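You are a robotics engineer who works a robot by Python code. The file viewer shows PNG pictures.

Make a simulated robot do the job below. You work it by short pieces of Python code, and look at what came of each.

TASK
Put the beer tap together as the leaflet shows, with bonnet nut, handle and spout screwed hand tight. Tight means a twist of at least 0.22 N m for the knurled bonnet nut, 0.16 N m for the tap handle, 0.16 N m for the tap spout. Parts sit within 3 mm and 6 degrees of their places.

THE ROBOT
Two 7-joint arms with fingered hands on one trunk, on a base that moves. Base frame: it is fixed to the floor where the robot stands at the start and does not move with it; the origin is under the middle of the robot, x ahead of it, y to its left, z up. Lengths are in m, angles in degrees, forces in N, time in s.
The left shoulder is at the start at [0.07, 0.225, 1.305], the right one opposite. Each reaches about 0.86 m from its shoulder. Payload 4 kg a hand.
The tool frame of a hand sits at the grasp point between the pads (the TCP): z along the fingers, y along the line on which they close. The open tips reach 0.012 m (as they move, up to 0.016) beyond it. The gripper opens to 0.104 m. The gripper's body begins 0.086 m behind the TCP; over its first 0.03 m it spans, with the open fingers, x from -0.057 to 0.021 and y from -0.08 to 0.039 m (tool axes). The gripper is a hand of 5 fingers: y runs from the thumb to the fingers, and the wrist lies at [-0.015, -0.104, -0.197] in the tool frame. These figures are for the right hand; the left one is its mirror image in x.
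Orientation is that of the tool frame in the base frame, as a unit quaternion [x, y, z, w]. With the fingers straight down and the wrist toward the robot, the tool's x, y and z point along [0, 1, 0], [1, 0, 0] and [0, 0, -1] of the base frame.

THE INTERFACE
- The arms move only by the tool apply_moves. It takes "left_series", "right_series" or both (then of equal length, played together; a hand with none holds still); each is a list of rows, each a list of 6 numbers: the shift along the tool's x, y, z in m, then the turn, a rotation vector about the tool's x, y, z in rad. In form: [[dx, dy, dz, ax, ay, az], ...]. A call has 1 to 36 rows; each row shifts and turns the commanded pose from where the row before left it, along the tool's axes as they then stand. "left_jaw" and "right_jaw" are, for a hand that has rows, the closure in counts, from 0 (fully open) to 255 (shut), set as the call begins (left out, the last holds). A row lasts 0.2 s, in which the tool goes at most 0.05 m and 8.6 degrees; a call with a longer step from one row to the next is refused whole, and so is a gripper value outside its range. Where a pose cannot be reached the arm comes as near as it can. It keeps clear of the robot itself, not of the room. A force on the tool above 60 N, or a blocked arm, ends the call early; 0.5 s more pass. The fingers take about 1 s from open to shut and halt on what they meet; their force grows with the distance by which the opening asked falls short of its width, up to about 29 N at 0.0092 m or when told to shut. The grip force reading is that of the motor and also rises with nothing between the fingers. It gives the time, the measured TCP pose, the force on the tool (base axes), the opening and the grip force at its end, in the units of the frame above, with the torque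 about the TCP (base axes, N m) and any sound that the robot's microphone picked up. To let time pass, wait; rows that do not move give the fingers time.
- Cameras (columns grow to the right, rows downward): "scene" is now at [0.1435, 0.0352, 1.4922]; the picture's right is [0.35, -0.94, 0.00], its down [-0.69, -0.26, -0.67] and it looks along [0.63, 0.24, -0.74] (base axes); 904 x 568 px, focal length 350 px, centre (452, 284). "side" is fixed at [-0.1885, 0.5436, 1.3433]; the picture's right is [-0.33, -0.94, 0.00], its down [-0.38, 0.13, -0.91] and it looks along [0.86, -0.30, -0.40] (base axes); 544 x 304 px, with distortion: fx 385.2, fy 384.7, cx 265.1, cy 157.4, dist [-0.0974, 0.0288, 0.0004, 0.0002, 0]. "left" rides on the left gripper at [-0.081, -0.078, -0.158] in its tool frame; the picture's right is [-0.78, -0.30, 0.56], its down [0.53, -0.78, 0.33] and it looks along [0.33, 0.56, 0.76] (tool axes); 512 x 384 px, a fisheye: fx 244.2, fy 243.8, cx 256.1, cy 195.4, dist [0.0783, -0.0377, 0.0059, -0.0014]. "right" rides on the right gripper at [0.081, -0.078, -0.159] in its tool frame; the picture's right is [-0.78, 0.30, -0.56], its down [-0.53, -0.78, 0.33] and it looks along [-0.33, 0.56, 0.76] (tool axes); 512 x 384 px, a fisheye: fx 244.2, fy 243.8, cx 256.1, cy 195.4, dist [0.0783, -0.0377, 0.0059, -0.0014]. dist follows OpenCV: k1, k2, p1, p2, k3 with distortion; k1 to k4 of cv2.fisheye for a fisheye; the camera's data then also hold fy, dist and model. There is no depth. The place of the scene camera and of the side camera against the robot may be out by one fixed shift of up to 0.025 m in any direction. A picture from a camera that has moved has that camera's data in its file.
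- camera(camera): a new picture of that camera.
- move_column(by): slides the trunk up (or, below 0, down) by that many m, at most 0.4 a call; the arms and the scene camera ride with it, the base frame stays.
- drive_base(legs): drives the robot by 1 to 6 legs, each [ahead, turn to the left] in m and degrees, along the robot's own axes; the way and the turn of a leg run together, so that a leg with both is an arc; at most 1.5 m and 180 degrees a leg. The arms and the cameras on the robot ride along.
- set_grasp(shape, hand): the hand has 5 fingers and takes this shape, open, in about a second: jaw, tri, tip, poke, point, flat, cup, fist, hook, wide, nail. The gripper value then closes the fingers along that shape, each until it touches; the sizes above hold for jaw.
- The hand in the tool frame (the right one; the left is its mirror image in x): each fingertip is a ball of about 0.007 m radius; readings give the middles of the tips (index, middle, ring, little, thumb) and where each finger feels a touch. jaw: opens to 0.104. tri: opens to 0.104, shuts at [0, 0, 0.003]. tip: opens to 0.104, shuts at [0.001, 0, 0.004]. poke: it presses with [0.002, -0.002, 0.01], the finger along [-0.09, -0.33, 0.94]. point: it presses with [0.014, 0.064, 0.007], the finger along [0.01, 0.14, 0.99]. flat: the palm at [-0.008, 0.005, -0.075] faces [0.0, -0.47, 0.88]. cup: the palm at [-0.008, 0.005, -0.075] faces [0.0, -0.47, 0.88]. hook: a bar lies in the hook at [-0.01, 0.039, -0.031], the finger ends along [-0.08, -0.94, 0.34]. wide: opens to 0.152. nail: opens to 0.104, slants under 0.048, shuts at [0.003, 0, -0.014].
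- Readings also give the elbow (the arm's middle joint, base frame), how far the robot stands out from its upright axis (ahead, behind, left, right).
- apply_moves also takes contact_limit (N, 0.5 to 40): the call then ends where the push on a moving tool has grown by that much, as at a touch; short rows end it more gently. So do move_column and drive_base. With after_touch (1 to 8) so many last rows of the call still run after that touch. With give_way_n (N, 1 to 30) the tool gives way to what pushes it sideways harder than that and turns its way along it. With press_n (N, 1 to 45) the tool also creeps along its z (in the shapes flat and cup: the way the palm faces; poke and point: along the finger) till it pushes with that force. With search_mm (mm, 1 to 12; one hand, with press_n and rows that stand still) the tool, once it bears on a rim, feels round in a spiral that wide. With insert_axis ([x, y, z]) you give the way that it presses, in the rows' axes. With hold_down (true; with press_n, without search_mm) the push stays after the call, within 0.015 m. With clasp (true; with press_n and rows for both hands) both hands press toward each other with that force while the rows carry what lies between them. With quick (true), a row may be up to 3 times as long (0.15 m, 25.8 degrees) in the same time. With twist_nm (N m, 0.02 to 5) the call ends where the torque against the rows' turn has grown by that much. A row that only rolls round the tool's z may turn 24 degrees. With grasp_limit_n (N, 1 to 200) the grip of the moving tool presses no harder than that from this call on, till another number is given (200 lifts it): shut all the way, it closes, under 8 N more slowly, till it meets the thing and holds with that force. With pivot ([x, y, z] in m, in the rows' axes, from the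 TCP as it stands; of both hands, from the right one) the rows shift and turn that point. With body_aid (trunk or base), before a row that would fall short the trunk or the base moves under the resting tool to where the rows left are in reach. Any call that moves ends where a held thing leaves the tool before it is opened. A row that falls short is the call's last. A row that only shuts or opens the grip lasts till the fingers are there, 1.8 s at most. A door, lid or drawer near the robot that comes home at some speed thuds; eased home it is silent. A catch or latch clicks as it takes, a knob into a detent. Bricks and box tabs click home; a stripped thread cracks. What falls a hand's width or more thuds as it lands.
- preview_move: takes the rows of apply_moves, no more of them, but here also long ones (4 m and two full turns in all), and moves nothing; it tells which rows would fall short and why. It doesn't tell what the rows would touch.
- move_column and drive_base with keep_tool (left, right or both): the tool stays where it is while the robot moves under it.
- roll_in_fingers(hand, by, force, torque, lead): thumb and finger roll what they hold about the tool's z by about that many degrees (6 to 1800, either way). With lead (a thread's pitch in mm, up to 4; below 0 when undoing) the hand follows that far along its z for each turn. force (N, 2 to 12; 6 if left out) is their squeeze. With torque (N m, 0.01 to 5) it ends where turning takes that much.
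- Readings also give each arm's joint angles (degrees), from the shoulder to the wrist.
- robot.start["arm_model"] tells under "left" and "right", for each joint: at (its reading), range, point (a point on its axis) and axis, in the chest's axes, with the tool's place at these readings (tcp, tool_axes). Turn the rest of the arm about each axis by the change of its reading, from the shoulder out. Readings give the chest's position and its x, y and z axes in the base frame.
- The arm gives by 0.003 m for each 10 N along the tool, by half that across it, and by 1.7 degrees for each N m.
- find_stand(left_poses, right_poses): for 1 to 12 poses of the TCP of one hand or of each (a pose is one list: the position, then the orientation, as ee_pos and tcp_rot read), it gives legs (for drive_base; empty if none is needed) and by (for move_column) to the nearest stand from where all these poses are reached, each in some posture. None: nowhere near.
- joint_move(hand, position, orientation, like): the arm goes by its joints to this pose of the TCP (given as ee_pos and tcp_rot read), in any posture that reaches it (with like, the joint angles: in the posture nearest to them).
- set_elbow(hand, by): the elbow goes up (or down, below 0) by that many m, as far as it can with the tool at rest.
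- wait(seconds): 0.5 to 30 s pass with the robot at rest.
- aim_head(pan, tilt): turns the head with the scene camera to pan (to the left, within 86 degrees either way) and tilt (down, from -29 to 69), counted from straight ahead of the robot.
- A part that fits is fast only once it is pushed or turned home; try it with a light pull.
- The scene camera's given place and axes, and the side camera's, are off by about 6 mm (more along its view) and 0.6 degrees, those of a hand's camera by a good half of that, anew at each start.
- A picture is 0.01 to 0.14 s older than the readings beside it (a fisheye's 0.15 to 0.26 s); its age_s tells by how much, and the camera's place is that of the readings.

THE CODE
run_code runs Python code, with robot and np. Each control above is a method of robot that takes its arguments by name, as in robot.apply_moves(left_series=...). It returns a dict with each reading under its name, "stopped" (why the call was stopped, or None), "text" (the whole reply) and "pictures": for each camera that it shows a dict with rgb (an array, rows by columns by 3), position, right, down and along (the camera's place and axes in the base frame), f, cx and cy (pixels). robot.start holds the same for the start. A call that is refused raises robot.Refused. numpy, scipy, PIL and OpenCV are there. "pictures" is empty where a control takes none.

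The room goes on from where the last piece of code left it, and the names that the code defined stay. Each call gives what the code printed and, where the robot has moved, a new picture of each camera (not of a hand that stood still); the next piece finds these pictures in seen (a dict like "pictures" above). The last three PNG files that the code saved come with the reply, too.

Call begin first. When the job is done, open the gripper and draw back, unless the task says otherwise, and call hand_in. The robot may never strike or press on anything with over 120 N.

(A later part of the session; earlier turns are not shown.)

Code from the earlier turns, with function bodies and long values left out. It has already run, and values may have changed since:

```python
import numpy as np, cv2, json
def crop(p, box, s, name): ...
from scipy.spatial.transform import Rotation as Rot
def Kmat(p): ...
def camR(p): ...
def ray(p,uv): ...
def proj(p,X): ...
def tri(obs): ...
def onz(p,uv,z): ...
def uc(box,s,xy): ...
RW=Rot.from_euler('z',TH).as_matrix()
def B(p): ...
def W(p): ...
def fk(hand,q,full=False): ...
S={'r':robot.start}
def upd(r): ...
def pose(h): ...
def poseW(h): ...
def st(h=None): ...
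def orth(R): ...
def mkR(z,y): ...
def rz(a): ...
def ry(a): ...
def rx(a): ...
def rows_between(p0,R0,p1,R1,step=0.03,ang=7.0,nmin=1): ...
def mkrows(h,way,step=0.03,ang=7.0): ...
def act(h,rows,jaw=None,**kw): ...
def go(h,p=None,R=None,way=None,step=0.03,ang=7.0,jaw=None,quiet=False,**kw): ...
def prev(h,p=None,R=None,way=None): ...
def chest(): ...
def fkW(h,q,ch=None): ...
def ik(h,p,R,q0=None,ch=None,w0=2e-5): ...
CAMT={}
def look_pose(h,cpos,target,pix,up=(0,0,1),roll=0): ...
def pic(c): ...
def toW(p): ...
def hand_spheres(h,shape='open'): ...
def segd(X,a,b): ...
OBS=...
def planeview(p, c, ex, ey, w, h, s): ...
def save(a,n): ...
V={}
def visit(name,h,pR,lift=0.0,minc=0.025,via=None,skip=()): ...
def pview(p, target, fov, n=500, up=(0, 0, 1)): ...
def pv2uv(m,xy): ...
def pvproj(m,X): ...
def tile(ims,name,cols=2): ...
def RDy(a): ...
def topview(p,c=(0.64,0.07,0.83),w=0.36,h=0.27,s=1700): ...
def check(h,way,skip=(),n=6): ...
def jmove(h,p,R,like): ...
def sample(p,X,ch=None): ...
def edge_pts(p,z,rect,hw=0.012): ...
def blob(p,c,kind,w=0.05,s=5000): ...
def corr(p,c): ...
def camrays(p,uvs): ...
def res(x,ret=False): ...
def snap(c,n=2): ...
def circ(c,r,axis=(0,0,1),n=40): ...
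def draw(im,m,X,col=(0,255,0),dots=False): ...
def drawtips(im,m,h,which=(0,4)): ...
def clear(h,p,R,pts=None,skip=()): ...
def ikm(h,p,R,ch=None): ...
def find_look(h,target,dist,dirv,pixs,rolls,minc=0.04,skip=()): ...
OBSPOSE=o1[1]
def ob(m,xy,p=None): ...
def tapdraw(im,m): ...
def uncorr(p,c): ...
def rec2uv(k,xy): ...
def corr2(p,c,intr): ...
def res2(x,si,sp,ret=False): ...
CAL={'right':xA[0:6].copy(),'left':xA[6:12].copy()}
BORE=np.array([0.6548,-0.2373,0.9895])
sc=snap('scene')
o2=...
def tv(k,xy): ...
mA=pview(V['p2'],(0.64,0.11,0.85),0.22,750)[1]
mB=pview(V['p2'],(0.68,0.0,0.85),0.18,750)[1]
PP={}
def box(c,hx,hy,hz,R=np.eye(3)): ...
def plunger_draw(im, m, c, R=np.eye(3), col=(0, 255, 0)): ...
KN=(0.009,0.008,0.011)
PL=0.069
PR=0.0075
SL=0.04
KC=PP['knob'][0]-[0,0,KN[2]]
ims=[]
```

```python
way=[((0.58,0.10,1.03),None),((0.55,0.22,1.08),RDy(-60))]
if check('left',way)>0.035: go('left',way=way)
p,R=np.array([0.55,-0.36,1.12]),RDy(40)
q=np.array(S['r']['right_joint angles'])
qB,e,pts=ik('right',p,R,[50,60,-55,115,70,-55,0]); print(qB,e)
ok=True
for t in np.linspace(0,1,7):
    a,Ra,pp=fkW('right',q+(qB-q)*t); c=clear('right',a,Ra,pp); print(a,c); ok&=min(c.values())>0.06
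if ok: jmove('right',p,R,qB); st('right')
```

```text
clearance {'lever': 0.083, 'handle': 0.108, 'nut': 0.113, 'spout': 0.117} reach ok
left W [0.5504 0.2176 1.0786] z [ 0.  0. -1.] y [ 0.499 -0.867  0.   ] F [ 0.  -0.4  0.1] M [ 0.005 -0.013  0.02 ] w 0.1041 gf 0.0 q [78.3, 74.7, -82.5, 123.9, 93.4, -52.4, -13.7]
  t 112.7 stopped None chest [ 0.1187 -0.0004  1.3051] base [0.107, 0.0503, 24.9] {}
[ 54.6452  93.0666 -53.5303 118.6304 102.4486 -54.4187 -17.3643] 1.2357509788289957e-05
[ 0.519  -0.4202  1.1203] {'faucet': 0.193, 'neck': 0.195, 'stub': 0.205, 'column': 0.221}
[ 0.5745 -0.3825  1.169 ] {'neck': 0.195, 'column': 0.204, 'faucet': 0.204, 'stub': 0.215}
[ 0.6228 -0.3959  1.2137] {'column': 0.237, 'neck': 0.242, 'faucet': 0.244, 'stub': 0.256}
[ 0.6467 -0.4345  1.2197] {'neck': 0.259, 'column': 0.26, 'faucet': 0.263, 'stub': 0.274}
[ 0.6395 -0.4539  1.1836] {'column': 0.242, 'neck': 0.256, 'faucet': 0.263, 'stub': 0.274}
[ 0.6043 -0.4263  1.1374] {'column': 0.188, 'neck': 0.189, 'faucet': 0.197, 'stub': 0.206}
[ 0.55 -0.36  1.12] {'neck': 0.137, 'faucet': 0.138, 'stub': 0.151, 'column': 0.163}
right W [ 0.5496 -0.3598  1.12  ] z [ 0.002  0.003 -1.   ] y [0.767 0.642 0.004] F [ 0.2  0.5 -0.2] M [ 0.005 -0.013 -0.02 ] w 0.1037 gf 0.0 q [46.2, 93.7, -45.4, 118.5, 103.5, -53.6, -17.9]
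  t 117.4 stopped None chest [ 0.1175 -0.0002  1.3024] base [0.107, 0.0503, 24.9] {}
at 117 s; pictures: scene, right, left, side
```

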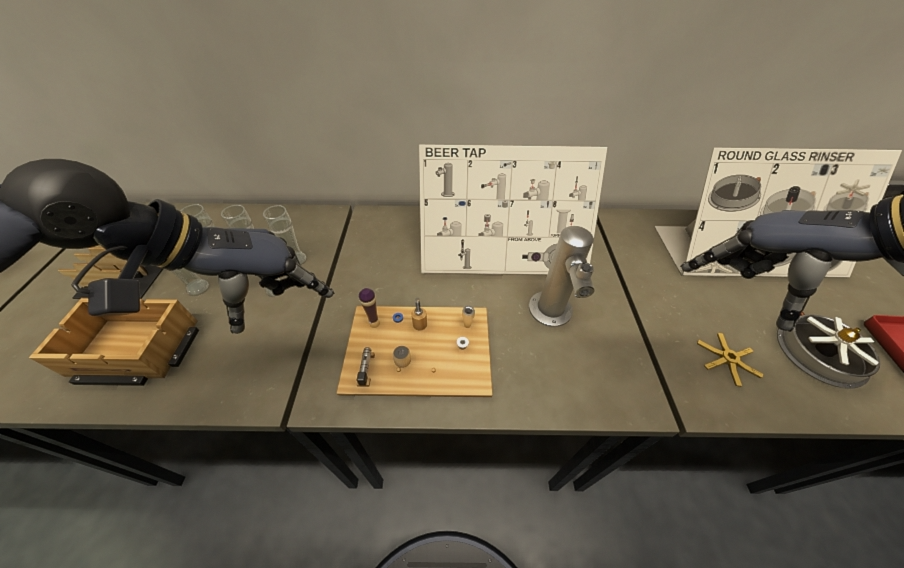

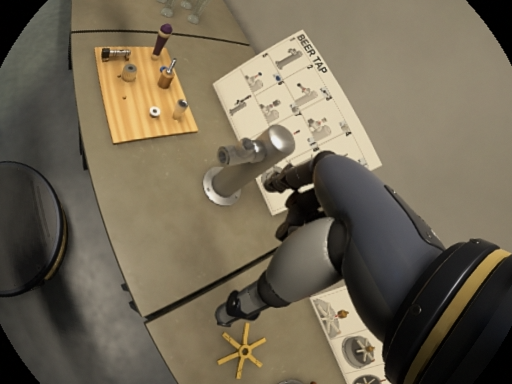

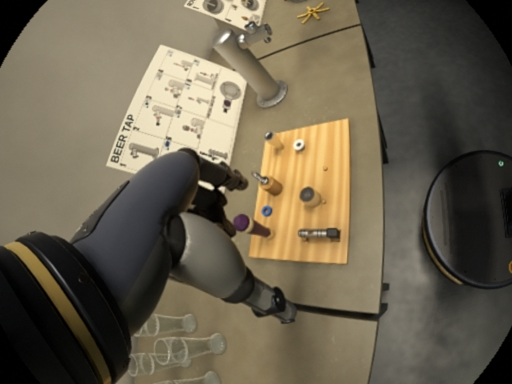

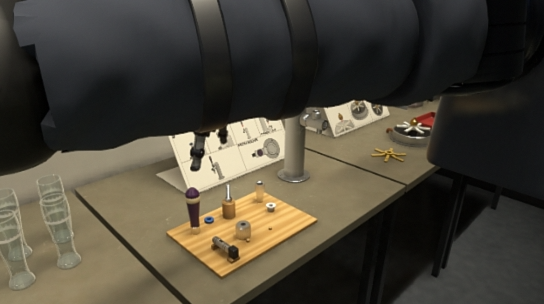

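```python
way=[((0.53,-0.25,1.08),RDy(70)),((0.55,-0.17,1.0),RDy(90))]
if check('right',way)>0.035: go('right',way=way)
upd(robot.set_grasp(shape='tri',hand='right')); act('right',[[0]*6],jaw=213)
p,R=look_pose('left',(0.55,0.08,1.03),(0.56,-0.17,1.03),(430,110),roll=50)
visit('h1','left',(p,R),via=[((0.64,0.12,1.10),R)])
def handgrid(im,m,h,plane):
    t,R=m[0]['poses'][h]
    for a in np.arange(-0.06,0.061,0.02):
        L=[(a,0,0.02),(a,0,-0.1)] if plane=='x' else [(0,a,0.02),(0,a,-0.1)]
        draw(im,m,t+np.array(L)@R.T,(0,255,0) if abs(a)<1e-6 else (0,120,255))
    for z in np.arange(-0.1,0.021,0.02):
        L=[(-0.06,0,z),(0.06,0,z)] if plane=='x' else [(0,-0.06,z),(0,0.06,z)]
        draw(im,m,t+np.array(L)@R.T,(0,255,0) if abs(z)<1e-6 else (0,120,255))
def hview(h,cam,plane):
    upd(robot.wait(seconds=0.5)); s=snap(cam); t,R=poseW(h); im,m=pview(s,t+R@[0,0,-0.04],0.17,520); im=np.clip((im/255.)**0.6*255,0,255).astype(np.uint8); handgrid(im,m,h,plane); drawtips(im,m,h,range(5)); return im
ims=[hview('right','left','x')]
upd(robot.set_grasp(shape='tip',hand='right')); act('right',[[0]*6],jaw=205)
ims.append(hview('right','left','x'))
upd(robot.set_grasp(shape='nail',hand='right')); act('right',[[0]*6],jaw=200)
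ims.append(hview('right','left','x'))
way=[((0.55,-0.17,1.0),RDy(0))]
if check('right',way)>0.03:
    go('right',way=way)
    for shp,j in (('tri',213),('tip',205),('nail',200)):
        upd(robot.set_grasp(shape=shp,hand='right')); act('right',[[0]*6],jaw=j); ims.append(hview('right','left','y'))
tile(ims,'a.png',3)
```

```text
clearance {'faucet': 0.081, 'neck': 0.087, 'stub': 0.096, 'column': 0.128} reach ok
right W [ 0.5491 -0.1697  0.999 ] z [-0.006 -0.007 -1.   ] y [-0.003  1.    -0.007] F [-0.2  0.3 -0.5] M [ 0.009 -0.004 -0.05 ] w 0.1037 gf 0.0 q [50.4, 56.6, -60.1, 110.9, 95.3, -66.7, -47.0]
  t 119.7 stopped None chest [ 0.117  -0.0007  1.3062] base [0.1071, 0.0503, 24.9] {}
clearance {'handle': 0.093, 'other': 0.097, 'lever': 0.109, 'spout': 0.137} reach ok
left W [ 0.6905 -0.0438  1.076 ] z [ 0.542 -0.772 -0.332] y [-0.12  -0.462  0.879] F [-0.2 -0.  -0.2] M [-0.031 -0.019  0.   ] w 0.1041 gf 0.1 q [25.4, 18.1, -34.0, 86.9, 132.5, -36.2, -117.0]
  t 126.7 stopped None chest [ 0.117  -0.0002  1.3058] base [0.107, 0.0503, 24.9] {}
clearance {'faucet': 0.031, 'stub': 0.046, 'neck': 0.049, 'other': 0.096} reach ok
right W [ 0.5516 -0.1708  1.0002] z [ 0.004  0.    -1.   ] y [ 1.    -0.002  0.004] F [-0.6  0.8 -0.4] M [-0.001  0.022  0.03 ] w 0.0227 gf 0.1 q [38.3, 50.2, -57.5, 134.9, 25.4, -89.8, 67.5]
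  t 138.7 stopped None chest [ 0.1173 -0.0006  1.3061] base [0.1071, 0.0503, 24.9] {}
at 150 s; pictures: scene, right, left, side, a.png
```

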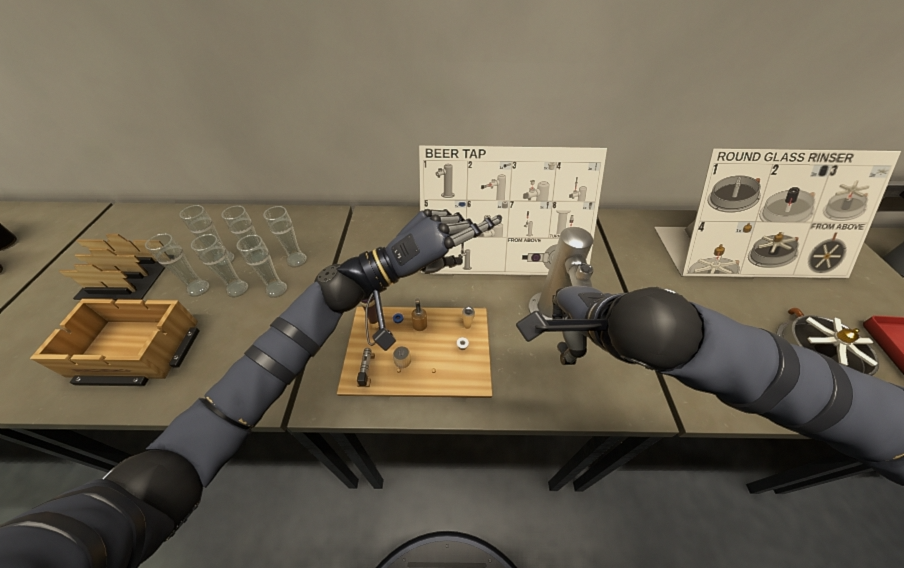

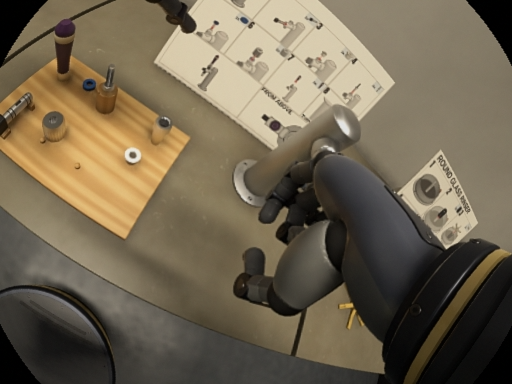

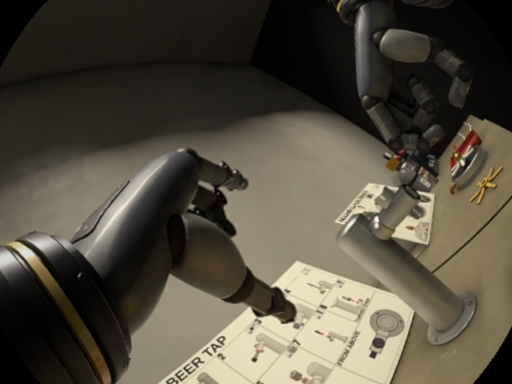

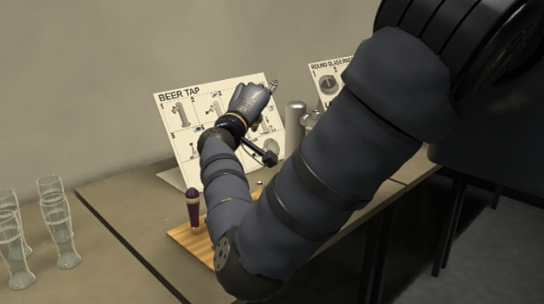

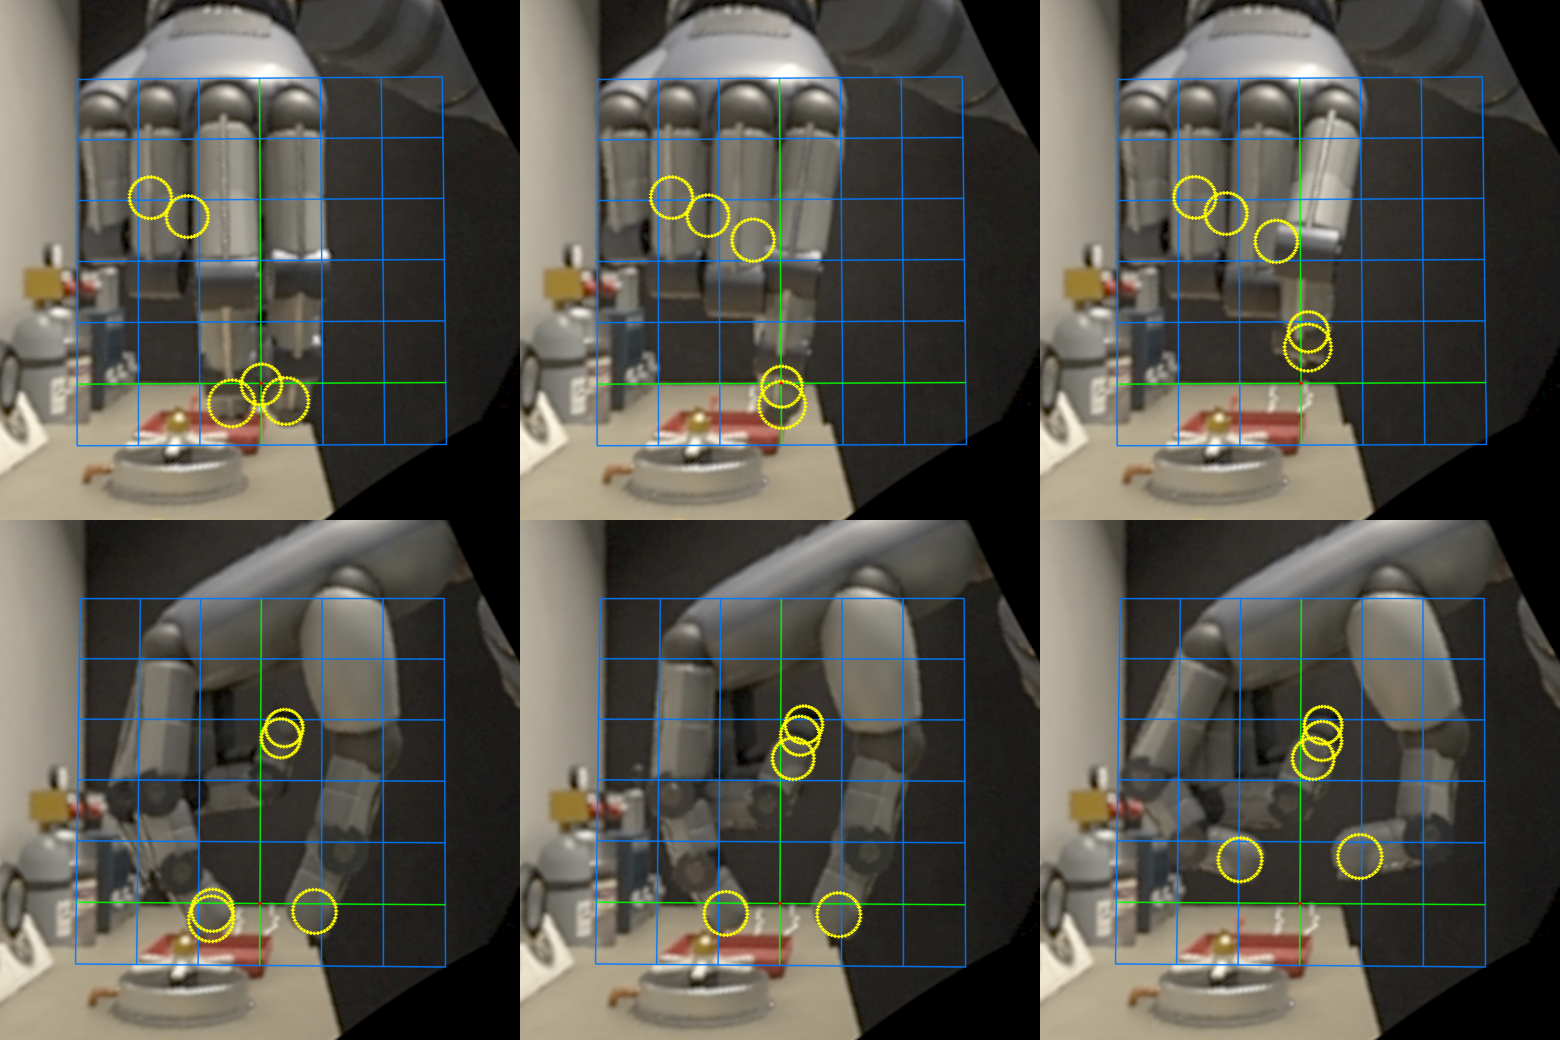

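```python
def fine(h,p,R,tol=0.0004,atol=0.25,n=4,**kw):
    p=np.array(p,float)
    for i in range(n):
        p0,R0=poseW(h); e=np.linalg.norm(p-p0); a=np.degrees(Rot.from_matrix(R0.T@R).magnitude())
        if e<tol and a<atol: break
        r=act(h,mkrows(h,[(p,R)],0.01,3)+[[0]*6],**kw)
        if r['stopped']: print('STOP',r['stopped']); break
    p0,R0=poseW(h); print('fine',i,'err mm',((p0-p)*1000).round(1),'deg',np.degrees(Rot.from_matrix(R0@R.T).as_rotvec()).round(2))
way=[((0.62,0.12,1.13),None),((0.52,0.40,1.13),RDy(-50))]
if check('left',way)>0.035: go('left',way=way)
RP=rz(-0.4)@ry(-10)@RDy(90)
KC=np.array([0.5674,0.1631,0.8302]); KN=(0.009,0.008,0.012); PL=0.066; SL=0.040
GP=KC+[0.0035,0,0.002]
way=[((0.53,-0.10,1.02),RDy(45)),((0.55,0.10,1.0),RP),(GP+[0,0,0.06],RP)]
if check('right',way)>0.03:
    upd(robot.set_grasp(shape='tri',hand='right'))
    go('right',way=way,jaw=175)
    fine('right',GP+[0,0,0.045],RP)
    upd(robot.wait(seconds=0.5)); s=snap('right'); print(S['r']['right_fingertips'],S['r']['right_grip_width'])
    im,m=pview(s,KC+[0.02,0,0.02],0.13,800); plunger_draw(im,m,KC,rz(-0.4)); drawtips(im,m,'right',(0,1,4)); save(im,'a.png')
```

```text
clearance {'handle': 0.114, 'lever': 0.118, 'other': 0.131, 'spout': 0.154} reach ok
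left W [0.52   0.4009 1.1269] z [ 0.001 -0.01  -1.   ] y [ 0.644 -0.765  0.008] F [ 0.  -0.1  0.2] M [-0.018  0.008  0.04 ] w 0.1041 gf 0.0 q [-38.3, 78.0, 49.3, 113.4, 107.1, -72.5, -36.0]
  t 153.8 stopped None chest [0.1181 0.0002 1.3051] base [0.1071, 0.0503, 24.9] {}
clearance {'faucet': 0.038, 'nut': 0.045, 'stub': 0.053, 'neck': 0.056} reach ok
right W [0.5709 0.1654 0.8945] z [ 0.169 -0.002 -0.986] y [0.01 1.   0.  ] F [ 0.4 -0.5  0.7] M [0.008 0.018 0.02 ] w 0.0322 gf 0.0 q [53.0, 4.8, -81.4, 82.2, 54.5, -51.1, -18.8]
  t 159.4 stopped None chest [0.1181 0.0005 1.3045] base [0.1071, 0.0503, 24.9] {}
fine 3 err mm [-0.7  0.7 -0.9] deg [-0.04  0.14  0.09]
[[0.0078, 0.0234, 0.0036], [-0.0088, 0.0233, 0.0027], [-0.0245, -0.0065, -0.0547], [-0.0361, -0.0077, -0.062], [0.0, -0.0242, 0.0022]] 0.0322
at 162 s; pictures: scene, right, left, side, a.png
```

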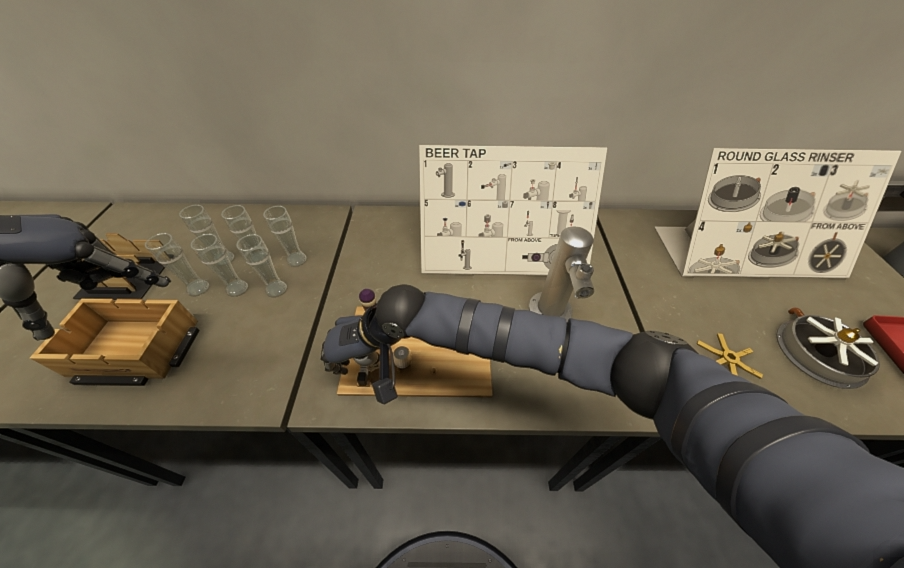

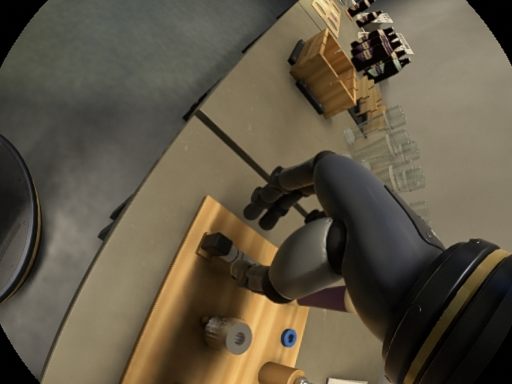

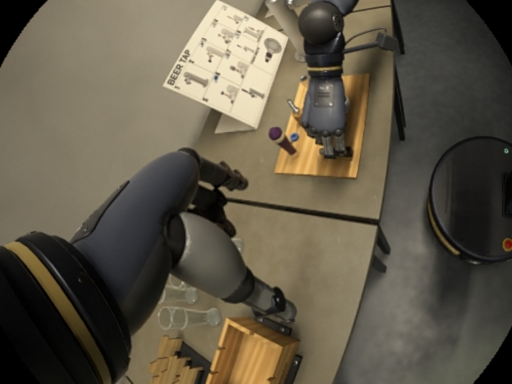

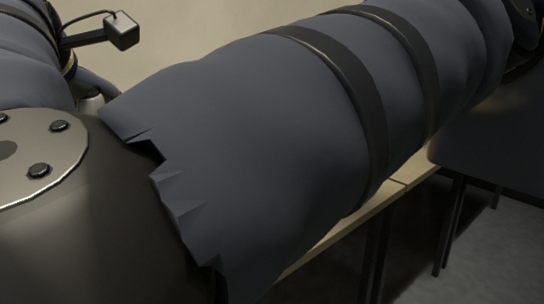

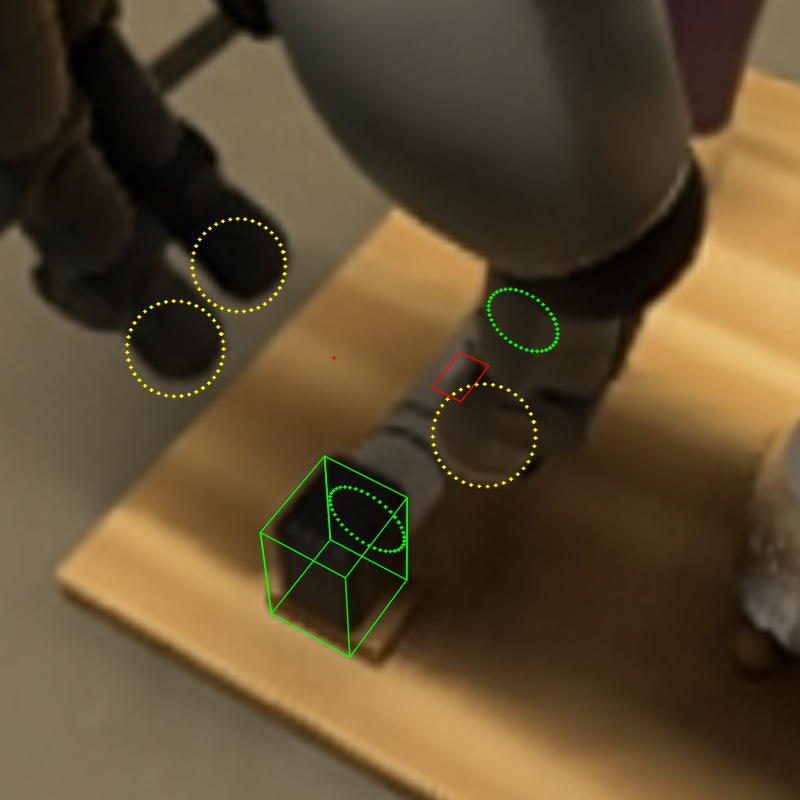

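```python
r=go('right',GP,RP,step=0.005,contact_limit=4)
for i in range(3):
    p0,R0=poseW('right'); print(((p0-GP)*1000).round(1))
    if np.linalg.norm(p0-GP)<0.0005: break
    act('right',mkrows('right',[(GP,RP)],0.01,3)+[[0]*6]*2)
upd(robot.wait(seconds=0.5)); st('right'); print(((poseW('right')[0]-GP)*1000).round(1))
def bright(im,g=0.65): return np.clip((im/255.)**g*255,0,255).astype(np.uint8)
s=snap('right'); im,m=pview(s,KC+[0.015,0,0.005],0.11,700); im=bright(im); plunger_draw(im,m,KC,rz(-0.4)); drawtips(im,m,'right',(0,1,4))
s2=snap('left'); im2,m2=pview(s2,KC+[0.015,0,0.005],0.11,700); im2=bright(im2); plunger_draw(im2,m2,KC,rz(-0.4)); drawtips(im2,m2,'right',(0,1,4))
tile([im,im2],'a.png')
```

```text
right W [0.57   0.1639 0.8335] z [ 0.171 -0.002 -0.985] y [ 0.012  1.    -0.   ] F [0.  0.8 0.6] M [ 0.048  0.033 -0.02 ] w 0.0322 gf 0.0 q [48.4, 3.0, -83.3, 73.6, 54.0, -44.3, -24.4]
  t 164.8 stopped None chest [0.118  0.     1.3044] base [0.1071, 0.0503, 24.9] {}
[-0.9  0.8  1.3]
[0.9 0.8 0.1]
[ 0.5 -1.3  0.9]
right W [0.5703 0.162  0.8312] z [ 0.173 -0.002 -0.985] y [ 0.01   1.    -0.001] F [-0.3 -0.2  0.4] M [ 0.019 -0.031 -0.02 ] w 0.0322 gf 0.1 q [48.2, 3.0, -83.4, 73.4, 53.9, -44.1, -24.6]
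  t 167.7 stopped None chest [0.118  0.     1.3044] base [0.1071, 0.0503, 24.9] {}
[-0.6 -1.1 -1. ]
at 168 s; pictures: scene, right, side, a.png
```

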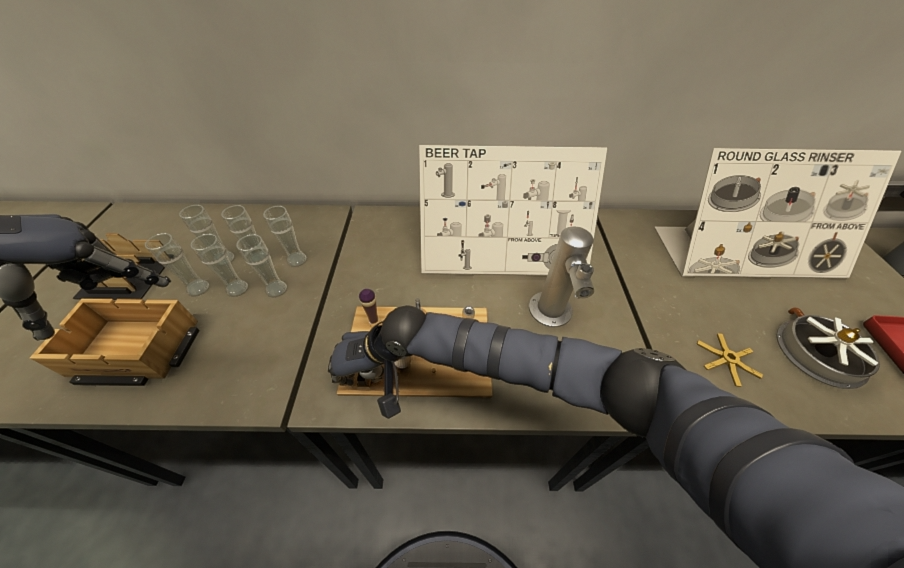

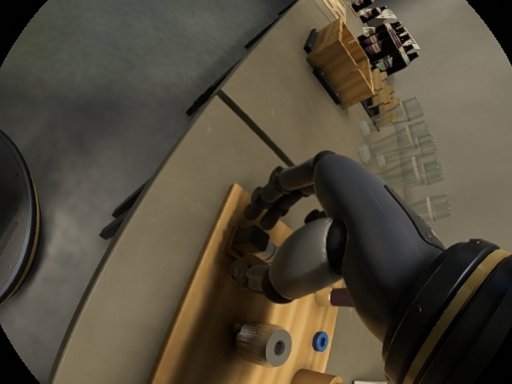

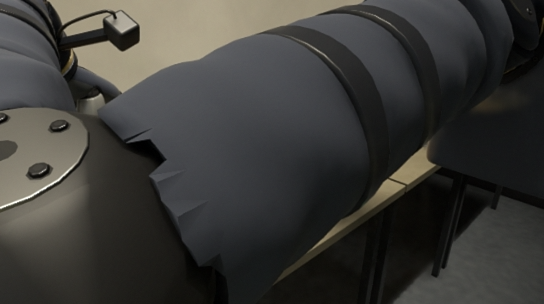

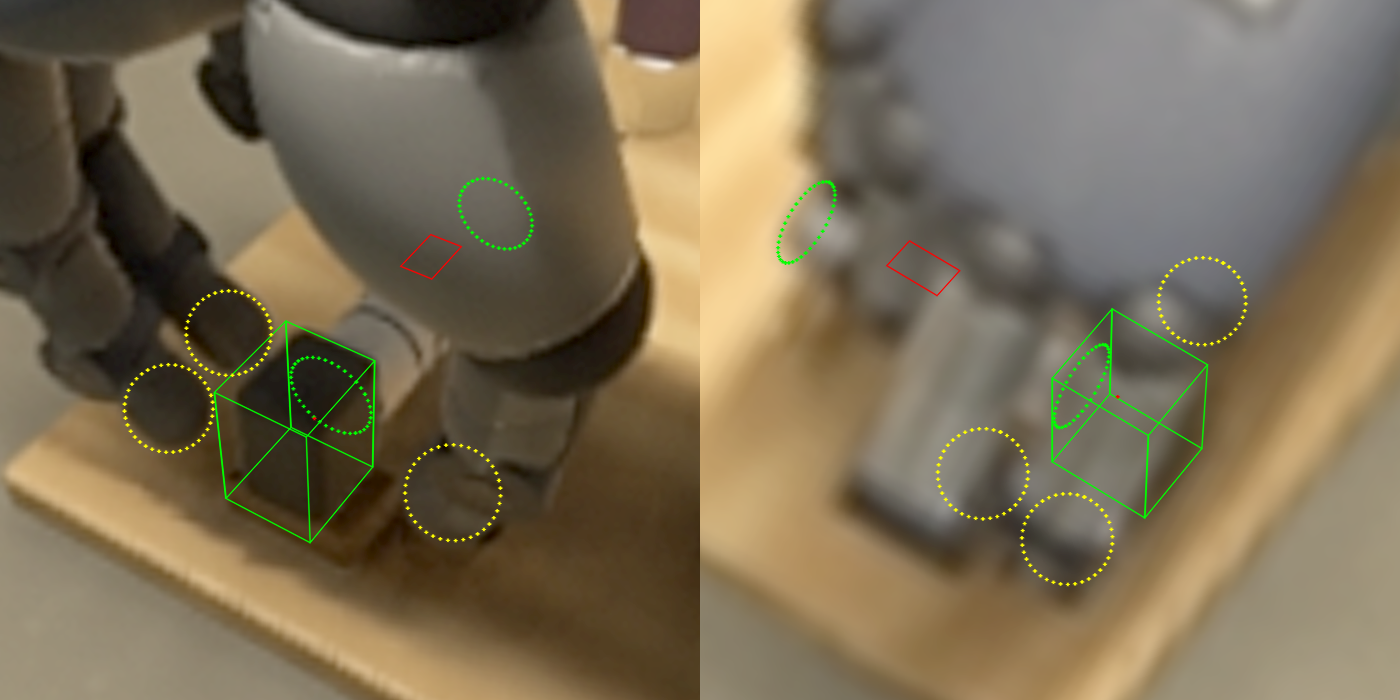

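```python
EST={h:list(poseW(h))+[1.0] for h in ('left','right')}   # filtered commanded pose and its variance (in reading variances)
EST['right']=[GP+np.array([-0.0006,0.0002,-0.0007]),rz(-0.2)@RP,0.3]
measW=poseW
def poseW(h): return EST[h][0].copy(),EST[h][1].copy()
def measW(h):
    p,R=pose(h); return W(p), RW.T@R
def resync(h): EST[h]=list(measW(h))+[1.0]
def act(h,rows,jaw=None,blend=True,**kw):
    a={h+'_series':[[float(x) for x in r] for r in rows]}
    if jaw is not None: a[h+'_jaw']=int(jaw)
    r=upd(robot.apply_moves(**a,**kw))
    p,R,var=EST[h]; path=0
    piv=np.array(kw.get('pivot',[0,0,0]),float)
    for row in rows:
        c=p+R@piv+R@np.array(row[:3]); R=R@Rot.from_rotvec(row[3:]).as_matrix(); p2=c-R@piv; path+=np.linalg.norm(p2-p)+0.2*np.linalg.norm(row[3:]); p=p2
    pm,Rm=measW(h); d=pm-p; S['dev']=d
    if r['stopped'] or any(k in kw for k in ('press_n','give_way_n','search_mm')) or (np.linalg.norm(d)>0.005 and blend): resync(h)
    elif path>0 and blend:
        var+=0.02+2*path; g=var/(var+1); rv=Rot.from_matrix(Rm@R.T).as_rotvec()
        EST[h]=[p+g*d,Rot.from_rotvec(g*rv).as_matrix()@R,var*(1-g)]
    else: EST[h]=[p,R,var]
    return r
_jm=jmove
def jmove(h,p,R,like):
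    r=_jm(h,p,R,like); EST[h]=[np.array(p,float),R.copy(),0.3]; return r
def snap(c,n=2):
    ps=[pic(c) for i in range(n)]
    q=dict(ps[-1]); q['rgb']=np.mean([x['rgb'].astype(float) for x in ps],0).round().astype(np.uint8)
    if c in CAL: q=corr(q,CAL[c])
    q['poses']={h:poseW(h) for h in ('left','right')}; q['meas']={h:measW(h) for h in ('left','right')}; q['tips']={h:np.array(S['r'][h+'_fingertips']) for h in ('left','right')}
    return q
def st(h=None):
    r=S['r']
    for h in ([h] if h else ['left','right']):
        p,R=poseW(h)
        print(h,'est',p,'meas-est',((measW(h)[0]-p)*1000).round(1),'z',R[:,2].round(3),'y',R[:,1].round(3),'F',W(r[h+'_contact_force']).round(1),'M',W(r[h+'_moment']).round(3),'w',r[h+'_grip_width'],'gf',r[h+'_grip_force'],'q',np.round(r[h+'_joint angles']).astype(int))
    extra={k:v for k,v in r.items() if k not in robot.start and k!='pictures'}
    print('  t',r['clock'],'stopped',r['stopped'],extra)
go('right',GP,RP)
# is the picture's camera pose noisy independently of the TCP reading?
s=pic('right'); pm,Rm=measW('right'); print('cam in tool',Rm.T@(s['position']-pm), CAMT['right'][0])
r=act('right',[[0]*6],jaw=255,grasp_limit_n=25); print(r['text'])
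upd(robot.wait(seconds=0.5)); st('right')
s=snap('right'); im,m=pview(s,KC+[0.015,0,0.005],0.11,700); im=bright(im); plunger_draw(im,m,KC,rz(-0.4)); drawtips(im,m,'right',(0,1,4)); save(im,'a.png')
```

```text
right est [0.5709 0.163  0.8323] meas-est [-0.1 -0.3  0.3] z [ 0.173 -0.002 -0.985] y [ 0.008  1.    -0.   ] F [ 0.1 -0.4  1.2] M [-0.018 -0.014  0.02 ] w 0.0322 gf 0.0 q [ 48   3 -83  73  54 -44 -25]
  t 168.2 stopped None {"right joints allow a turn about the tool's z of": [60.0, -60.0]}
cam in tool [ 0.0812 -0.078  -0.1588] [ 0.0814 -0.0792 -0.1586]
clock: 169.9
left_ee_pos: [0.302, 0.5829, 1.1269]
left_tcp_rot: [0.843, 0.537, -0.001, 0.004]
left_contact_force: [0.4, 0.1, -0.2]
left_mean force: [0.17, -0.13, 0.12]
left_moment: [0.0, 0.0, 0.0]
left_grip_width: 0.1041
left_grip_force: 0.1
left_shape: tip
left_fingertips: [[0.0001, 0.0577, 0.0015], [0.009, -0.0042, -0.0471], [0.0245, -0.0074, -0.0555], [0.037, -0.0072, -0.062], [0.0, -0.0603, 0.0021]]
left_joint angles: [-38.3, 78.1, 49.3, 113.4, 107.2, -72.5, -36.0]
left_elbow: [-0.0818, 0.5717, 1.2551]
right_ee_pos: [0.4485, 0.3885, 0.8324]
right_tcp_rot: [-0.211, 0.974, 0.018, 0.085]
right_contact_force: [-0.8, 0.7, 0.3]
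right_mean force: [-0.07, 0.16, 0.21]
right_moment: [-0.03, 0.02, -0.01]
right_grip_width: 0.0114
right_grip_force: 24.7
right_shape: tri
right_fingertips: [[0.0097, 0.0132, 0.0041], [-0.0074, 0.0133, 0.0026], [-0.025, -0.0076, -0.06], [-0.0356, -0.0074, -0.0655], [0.0007, -0.011, 0.0024]]
right_touch: [[0.0098, 0.0089, 0.0025], [-0.0071, 0.0099, 0.0031], -, -, [0.0012, -0.007, 0.0039]]
right_joint angles: [48.3, 3.1, -83.3, 73.4, 54.1, -44.1, -24.7]
right_elbow: [0.4885, -0.0215, 1.0869]
right joints allow a turn about the tool's z of: [60.0, -60.0]
trunk travel left (down, up): [-0.8, 0.14]
robot x, y, heading: [0.1071, 0.0503, 24.9]
stands out: [0.501, 0.27, 0.615, 0.308]
chest position: [0.1068, 0.0499, 1.3044]
chest axes: [[0.9077, 0.4196, -0.0001], [-0.4196, 0.9077, -0.0002], [0.0, 0.0002, 1.0]]
head pan, tilt: [0.1, 50.1]
right est [0.5709 0.163  0.8323] meas-est [-0.2 -0.4  0.1] z [ 0.173 -0.002 -0.985] y [ 0.008  1.    -0.   ] F [-0.3 -0.1  0.6] M [-0.008 -0.018 -0.01 ] w 0.0114 gf 25.3 q [ 48   3 -83  73  54 -44 -25]
  t 170.4 stopped None {'left_mean force': [0.11, 0.15, -0.26], 'right_mean force': [0.0, -0.15, 0.18], 'right_touch': [[0.0095, 0.0082, 0.0027], [-0.0071, 0.0102, 0.0038], None, None, [0.0009, -0.0071, 0.0029]]}
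at 170 s; pictures: scene, right, side, a.png
```

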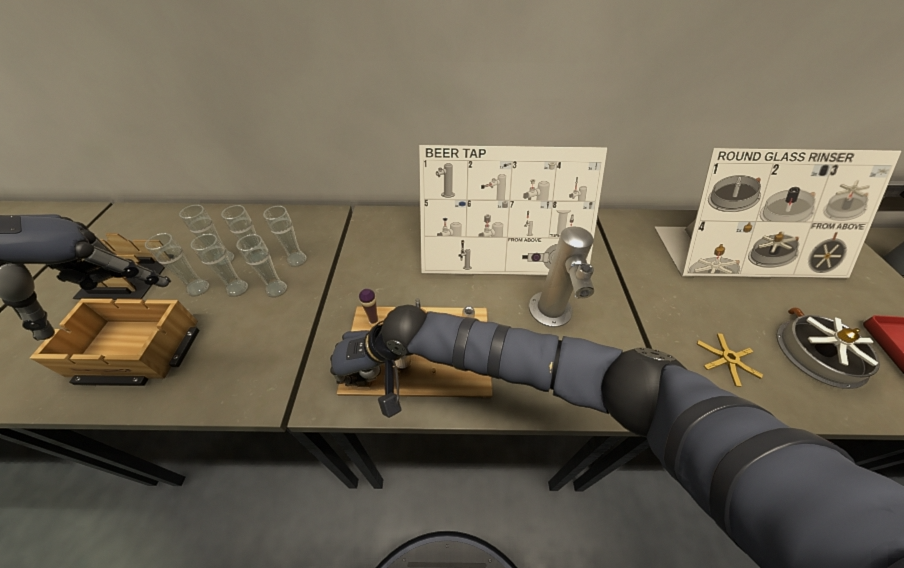

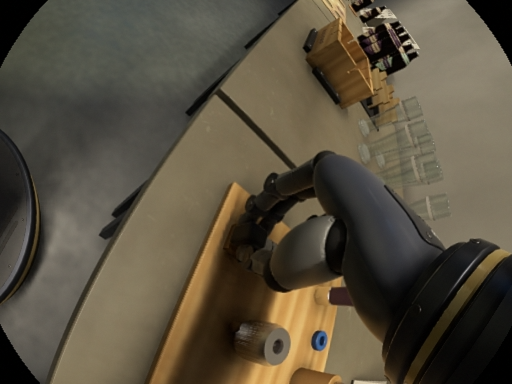

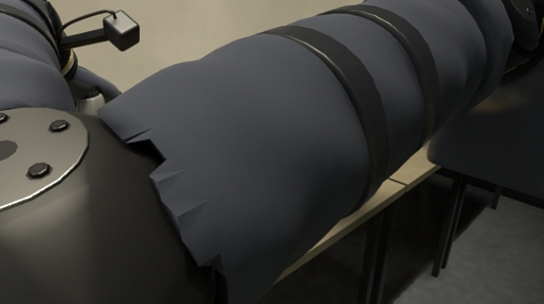

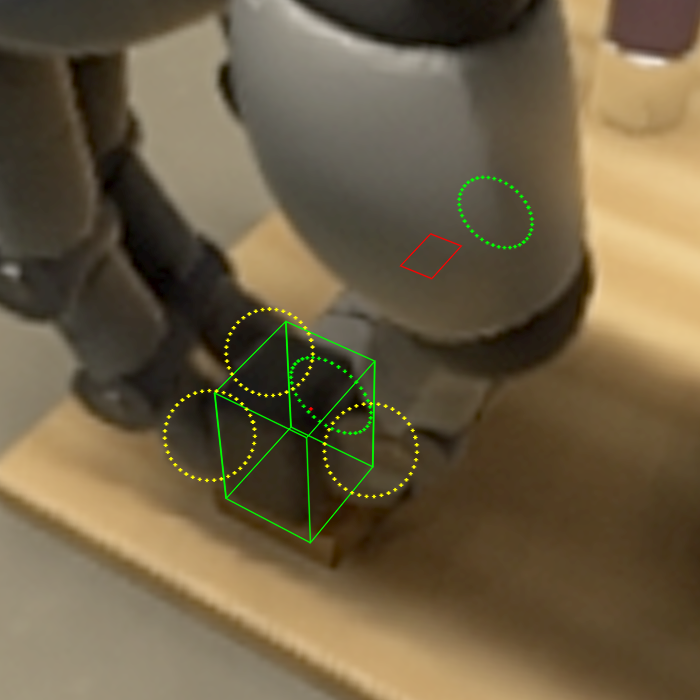

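```python
go('right',GP+[0,0,0.03],RP,step=0.006)
upd(robot.wait(seconds=0.6)); st('right')
p0,R0=poseW('right')
HOLD_K=RP.T@(KC-GP); HOLD_R=RP.T@rz(-0.4)     # knob centre and plunger axes in the tool frame
RT=rz(-0.35)
pre=BORE+[-0.066-0.04,0,0]
pT=pre-RP@HOLD_K
way=[(GP+[-0.02,0,0.16],RP),((pT[0],-0.05,1.0),RP),(pT,RP)]
if abs(S['r']['right_grip_width']-0.0114)<0.002 and check('right',way,skip=('plunger',))>0.02:
    go('right',way=way,step=0.02)
del OBS['plunger']
p,R=look_pose('left',(0.585,-0.03,1.0),(0.61,-0.237,0.99),(430,110),roll=50)
visit('o1','left',(p,R),via=[((0.62,0.12,1.12),R)])
s=V['o1']; t,Rr=s['poses']['right']; im,m=pview(s,(0.60,-0.237,0.995),0.16,1000); im=bright(im,0.8); plunger_draw(im,m,t+Rr@HOLD_K,Rr@HOLD_R); tapdraw(im,m); save(im,'a.png')
```

```text
right est [0.571  0.1629 0.8625] meas-est [ 0.3 -0.7  0.9] z [ 0.173 -0.002 -0.985] y [ 0.008  1.    -0.   ] F [ 0.4  1.4 -0.1] M [-0.032  0.026  0.03 ] w 0.012 gf 24.9 q [ 50   4 -82  78  54 -48 -22]
  t 171.9 stopped None {'right_touch': [[0.0108, 0.0088, 0.0034], [-0.0096, 0.0108, 0.0028], None, None, [0.0004, -0.0066, 0.0027]], "right joints allow a turn about the tool's z of": [70.0, -60.0]}
right est [0.571  0.1629 0.8625] meas-est [ 0.3 -0.8  0.6] z [ 0.173 -0.002 -0.985] y [ 0.008  1.    -0.   ] F [-1.  -0.2 -2. ] M [0.036 0.005 0.   ] w 0.0119 gf 24.5 q [ 50   4 -82  78  54 -48 -22]
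  t 172.5 stopped None {'left_mean force': [-0.03, -0.01, -0.16], 'right_mean force': [0.02, -0.22, -0.97], 'right_touch': [[0.0096, 0.0095, 0.0023], [-0.0081, 0.0089, 0.0021], None, None, [0.0011, -0.0063, 0.0027]]}
clearance {'nut': 0.042, 'table': 0.06, 'faucet': 0.06, 'stub': 0.075} reach ok
right est [ 0.553  -0.2372  0.9916] meas-est [0.5 0.1 0.1] z [ 0.177 -0.001 -0.984] y [ 0.005  1.    -0.   ] F [ 0.3  0.1 -1. ] M [-0.018 -0.014 -0.02 ] w 0.0113 gf 25.0 q [ 48  70 -62 114  99 -55 -62]
  t 178.7 stopped None {'right_touch': [[0.01, 0.0085, 0.0026], [-0.0074, 0.0091, 0.0029], None, None, [0.0009, -0.0068, 0.0028]], "right joints allow a turn about the tool's z of": [140.0, -160.0]}
clearance {'column': 0.05, 'lever': 0.076, 'neck': 0.08, 'faucet': 0.082} reach ok
left est [ 0.7395 -0.1386  1.0382] meas-est [0. 0. 0.] z [ 0.598 -0.71  -0.372] y [-0.073 -0.51   0.857] F [-0.  -0.5 -0.1] M [ 0.031 -0.004  0.   ] w 0.1041 gf 0.0 q [  30   -1  -31   67  121  -36 -124]
  t 183.7 stopped None {'right_touch': [[0.0088, 0.009, 0.0033], [-0.0068, 0.0095, 0.0023], None, None, [0.0007, -0.0074, 0.0036]], "left joints allow a turn about the tool's z of": [300.0, -30.0]}
at 184 s; pictures: scene, right, left, side, a.png
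```

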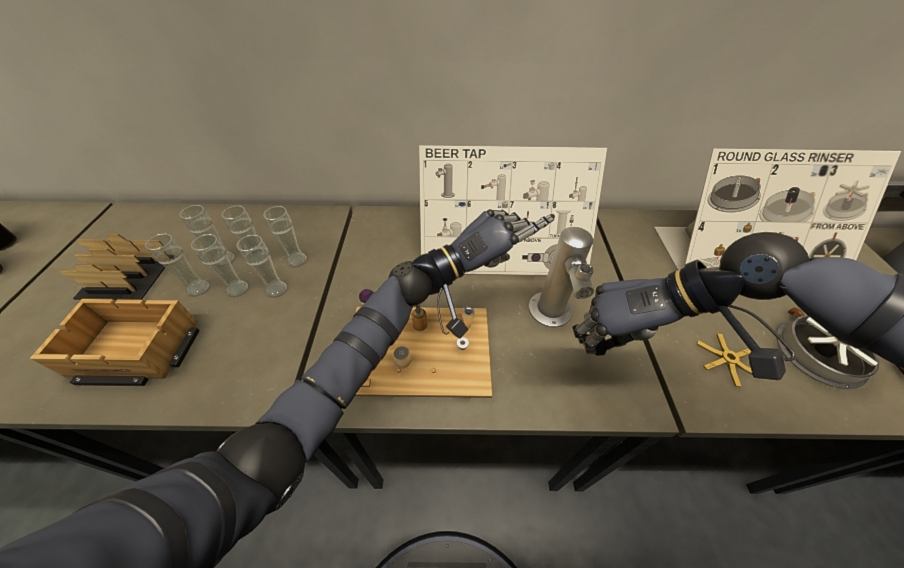

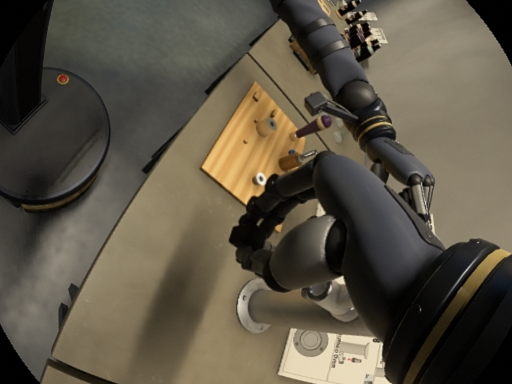

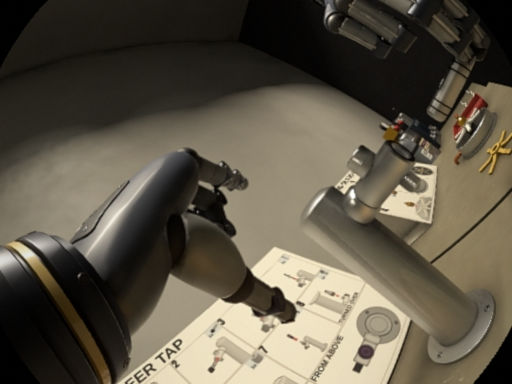

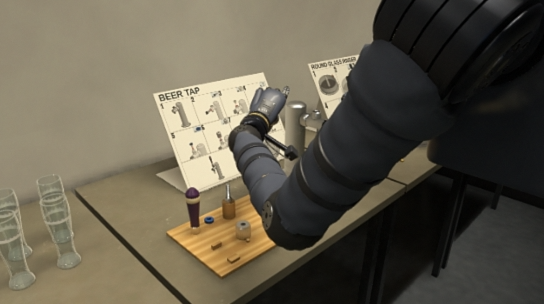

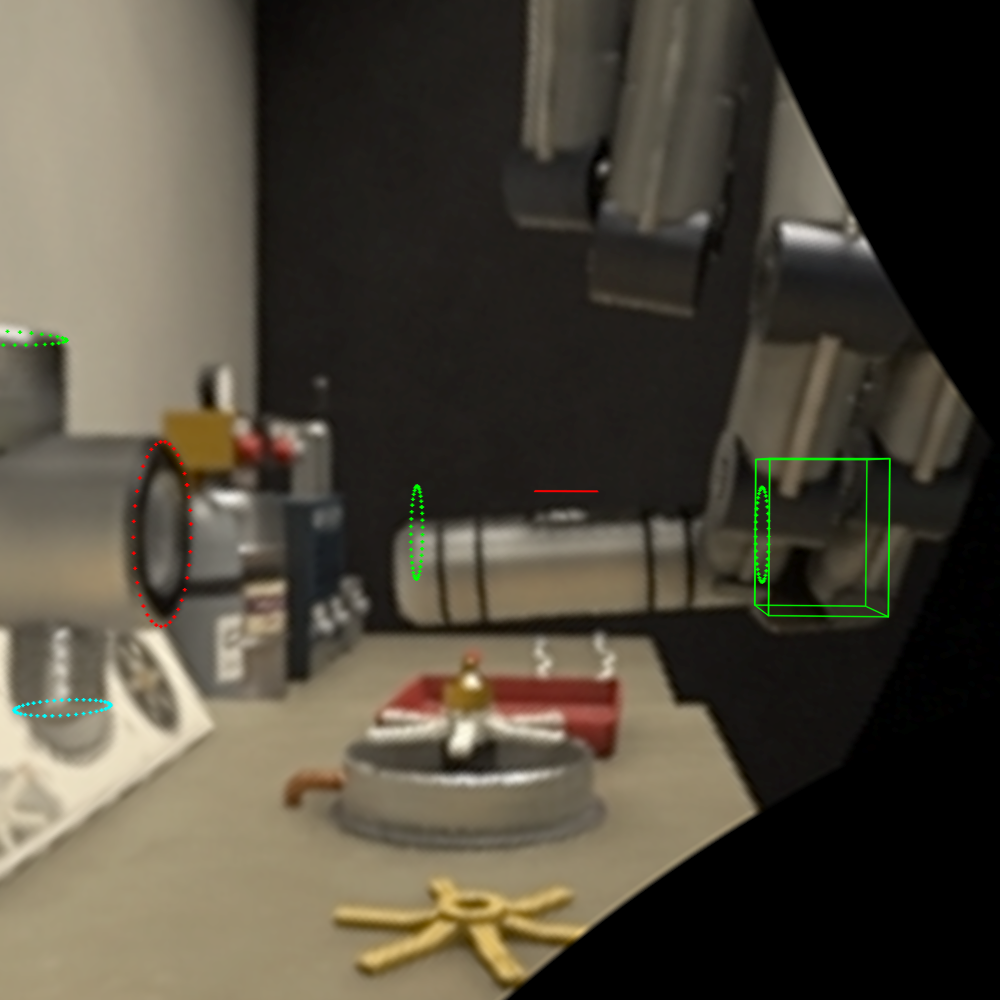

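```python
def hand_spheres(h,shape=None):
    shape=shape or S['r'][h+'_shape']; w=S['r'][h+'_grip_width']/2+0.007; s=[]
    act_x={'tip':[0.002],'nail':[0.002],'tri':[0.009,-0.009]}.get(shape,[0.008,-0.011,-0.028,-0.046])
    for x in act_x:
        s+=[(x,w,0.003,0.008),(x,w+0.008,-0.012,0.010),(x,0.025+w*0.55,-0.035,0.011),(x+0.003,0.028+w*0.25,-0.06,0.011),(x+0.005,0.028,-0.085,0.011)]
    if len(act_x)<4:
        for x,z in ((-0.012,-0.033),(-0.031,-0.039),(-0.047,-0.052))[len(act_x)-1:]:
            s+=[(x,0.027,z,0.011),(x,0.005,z,0.01),(x,0.028,-0.07,0.012)]
    s+=[(0,-w,0.002,0.008),(0,-w-0.008,-0.018,0.011),(0,-0.024-w*0.45,-0.05,0.013),(0,-0.024-w*0.25,-0.075,0.018),(0,-0.025,-0.095,0.018)]
    for x in (0.0,-0.035):
        s+= [(x,0.008,-0.095,0.025),(x,-0.015,-0.11,0.027)]
    s+=[(-0.015,-0.055,-0.135,0.04),(-0.015,-0.08,-0.165,0.04),(-0.015,-0.104,-0.197,0.045),(0.081,-0.085,-0.17,0.028),(0.04,-0.085,-0.17,0.025)]
    s=np.array(s)
    if h=='left': s[:,0]*=-1
    return s
o1=find_look('left',(0.62,-0.237,0.99),0.21,(0.1,0.75,0.8),[(440,110),(400,220),(330,80)],range(-30,121,25),minc=0.045)
```

```text
0 (440, 110) -30 [ 0.714 -0.095  0.962] [-0.22 -0.1  -0.97] [ 0.78 -0.61 -0.11] [ 48.  -4. -40.  65.  37. -74.   6.] {'column': 0.062, 'faucet': 0.08, 'spout': 0.09, 'neck': 0.111}
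1 (440, 110) 70 [ 0.733 -0.264  1.117] [ 0.53 -0.55 -0.64] [-0.55 -0.81  0.23] [  66.  -10.  -56.   52.   92.  -47. -100.] {'column': 0.048, 'other': 0.083, 'faucet': 0.092, 'neck': 0.104}
2 (330, 80) -30 [ 0.632 -0.104  0.947] [-0.61 -0.04 -0.79] [ 0.55 -0.74 -0.39] [ 60.   0. -65.  54.  79. -76.   6.] {'faucet': 0.069, 'stub': 0.07, 'neck': 0.074, 'column': 0.077}
at 184 s; pictures: none, as the robot has not moved
```

```python
p0,R0=poseW('left')
visit('o2','left',o1[0],via=[(p0+[-0.01,0.06,0.03],None)])
s=V['o2']; t,Rr=s['poses']['right']; im,m=pview(s,(0.60,-0.237,0.995),0.16,1000); im=bright(im,0.8); plunger_draw(im,m,t+Rr@HOLD_K,Rr@HOLD_R); tapdraw(im,m); save(im,'a.png')
```

```text
clearance {'column': 0.062, 'faucet': 0.077, 'lever': 0.082, 'handle': 0.088} reach ok
left est [ 0.7162 -0.0993  0.9609] meas-est [0. 0. 0.] z [-0.214 -0.102 -0.971] y [ 0.782 -0.613 -0.108] F [-0.1  0.5  0.3] M [ 0.019 -0.031 -0.02 ] w 0.1041 gf 0.0 q [ 100   -7 -144   63  147  -18    4]
  t 188.1 stopped None {'right_touch': [[0.0093, 0.0086, 0.0028], [-0.0071, 0.009, 0.0031], None, None, [0.0011, -0.007, 0.003]], "left joints allow a turn about the tool's z of": [50.0, 0.0]}
at 189 s; pictures: scene, left, side, a.png
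```

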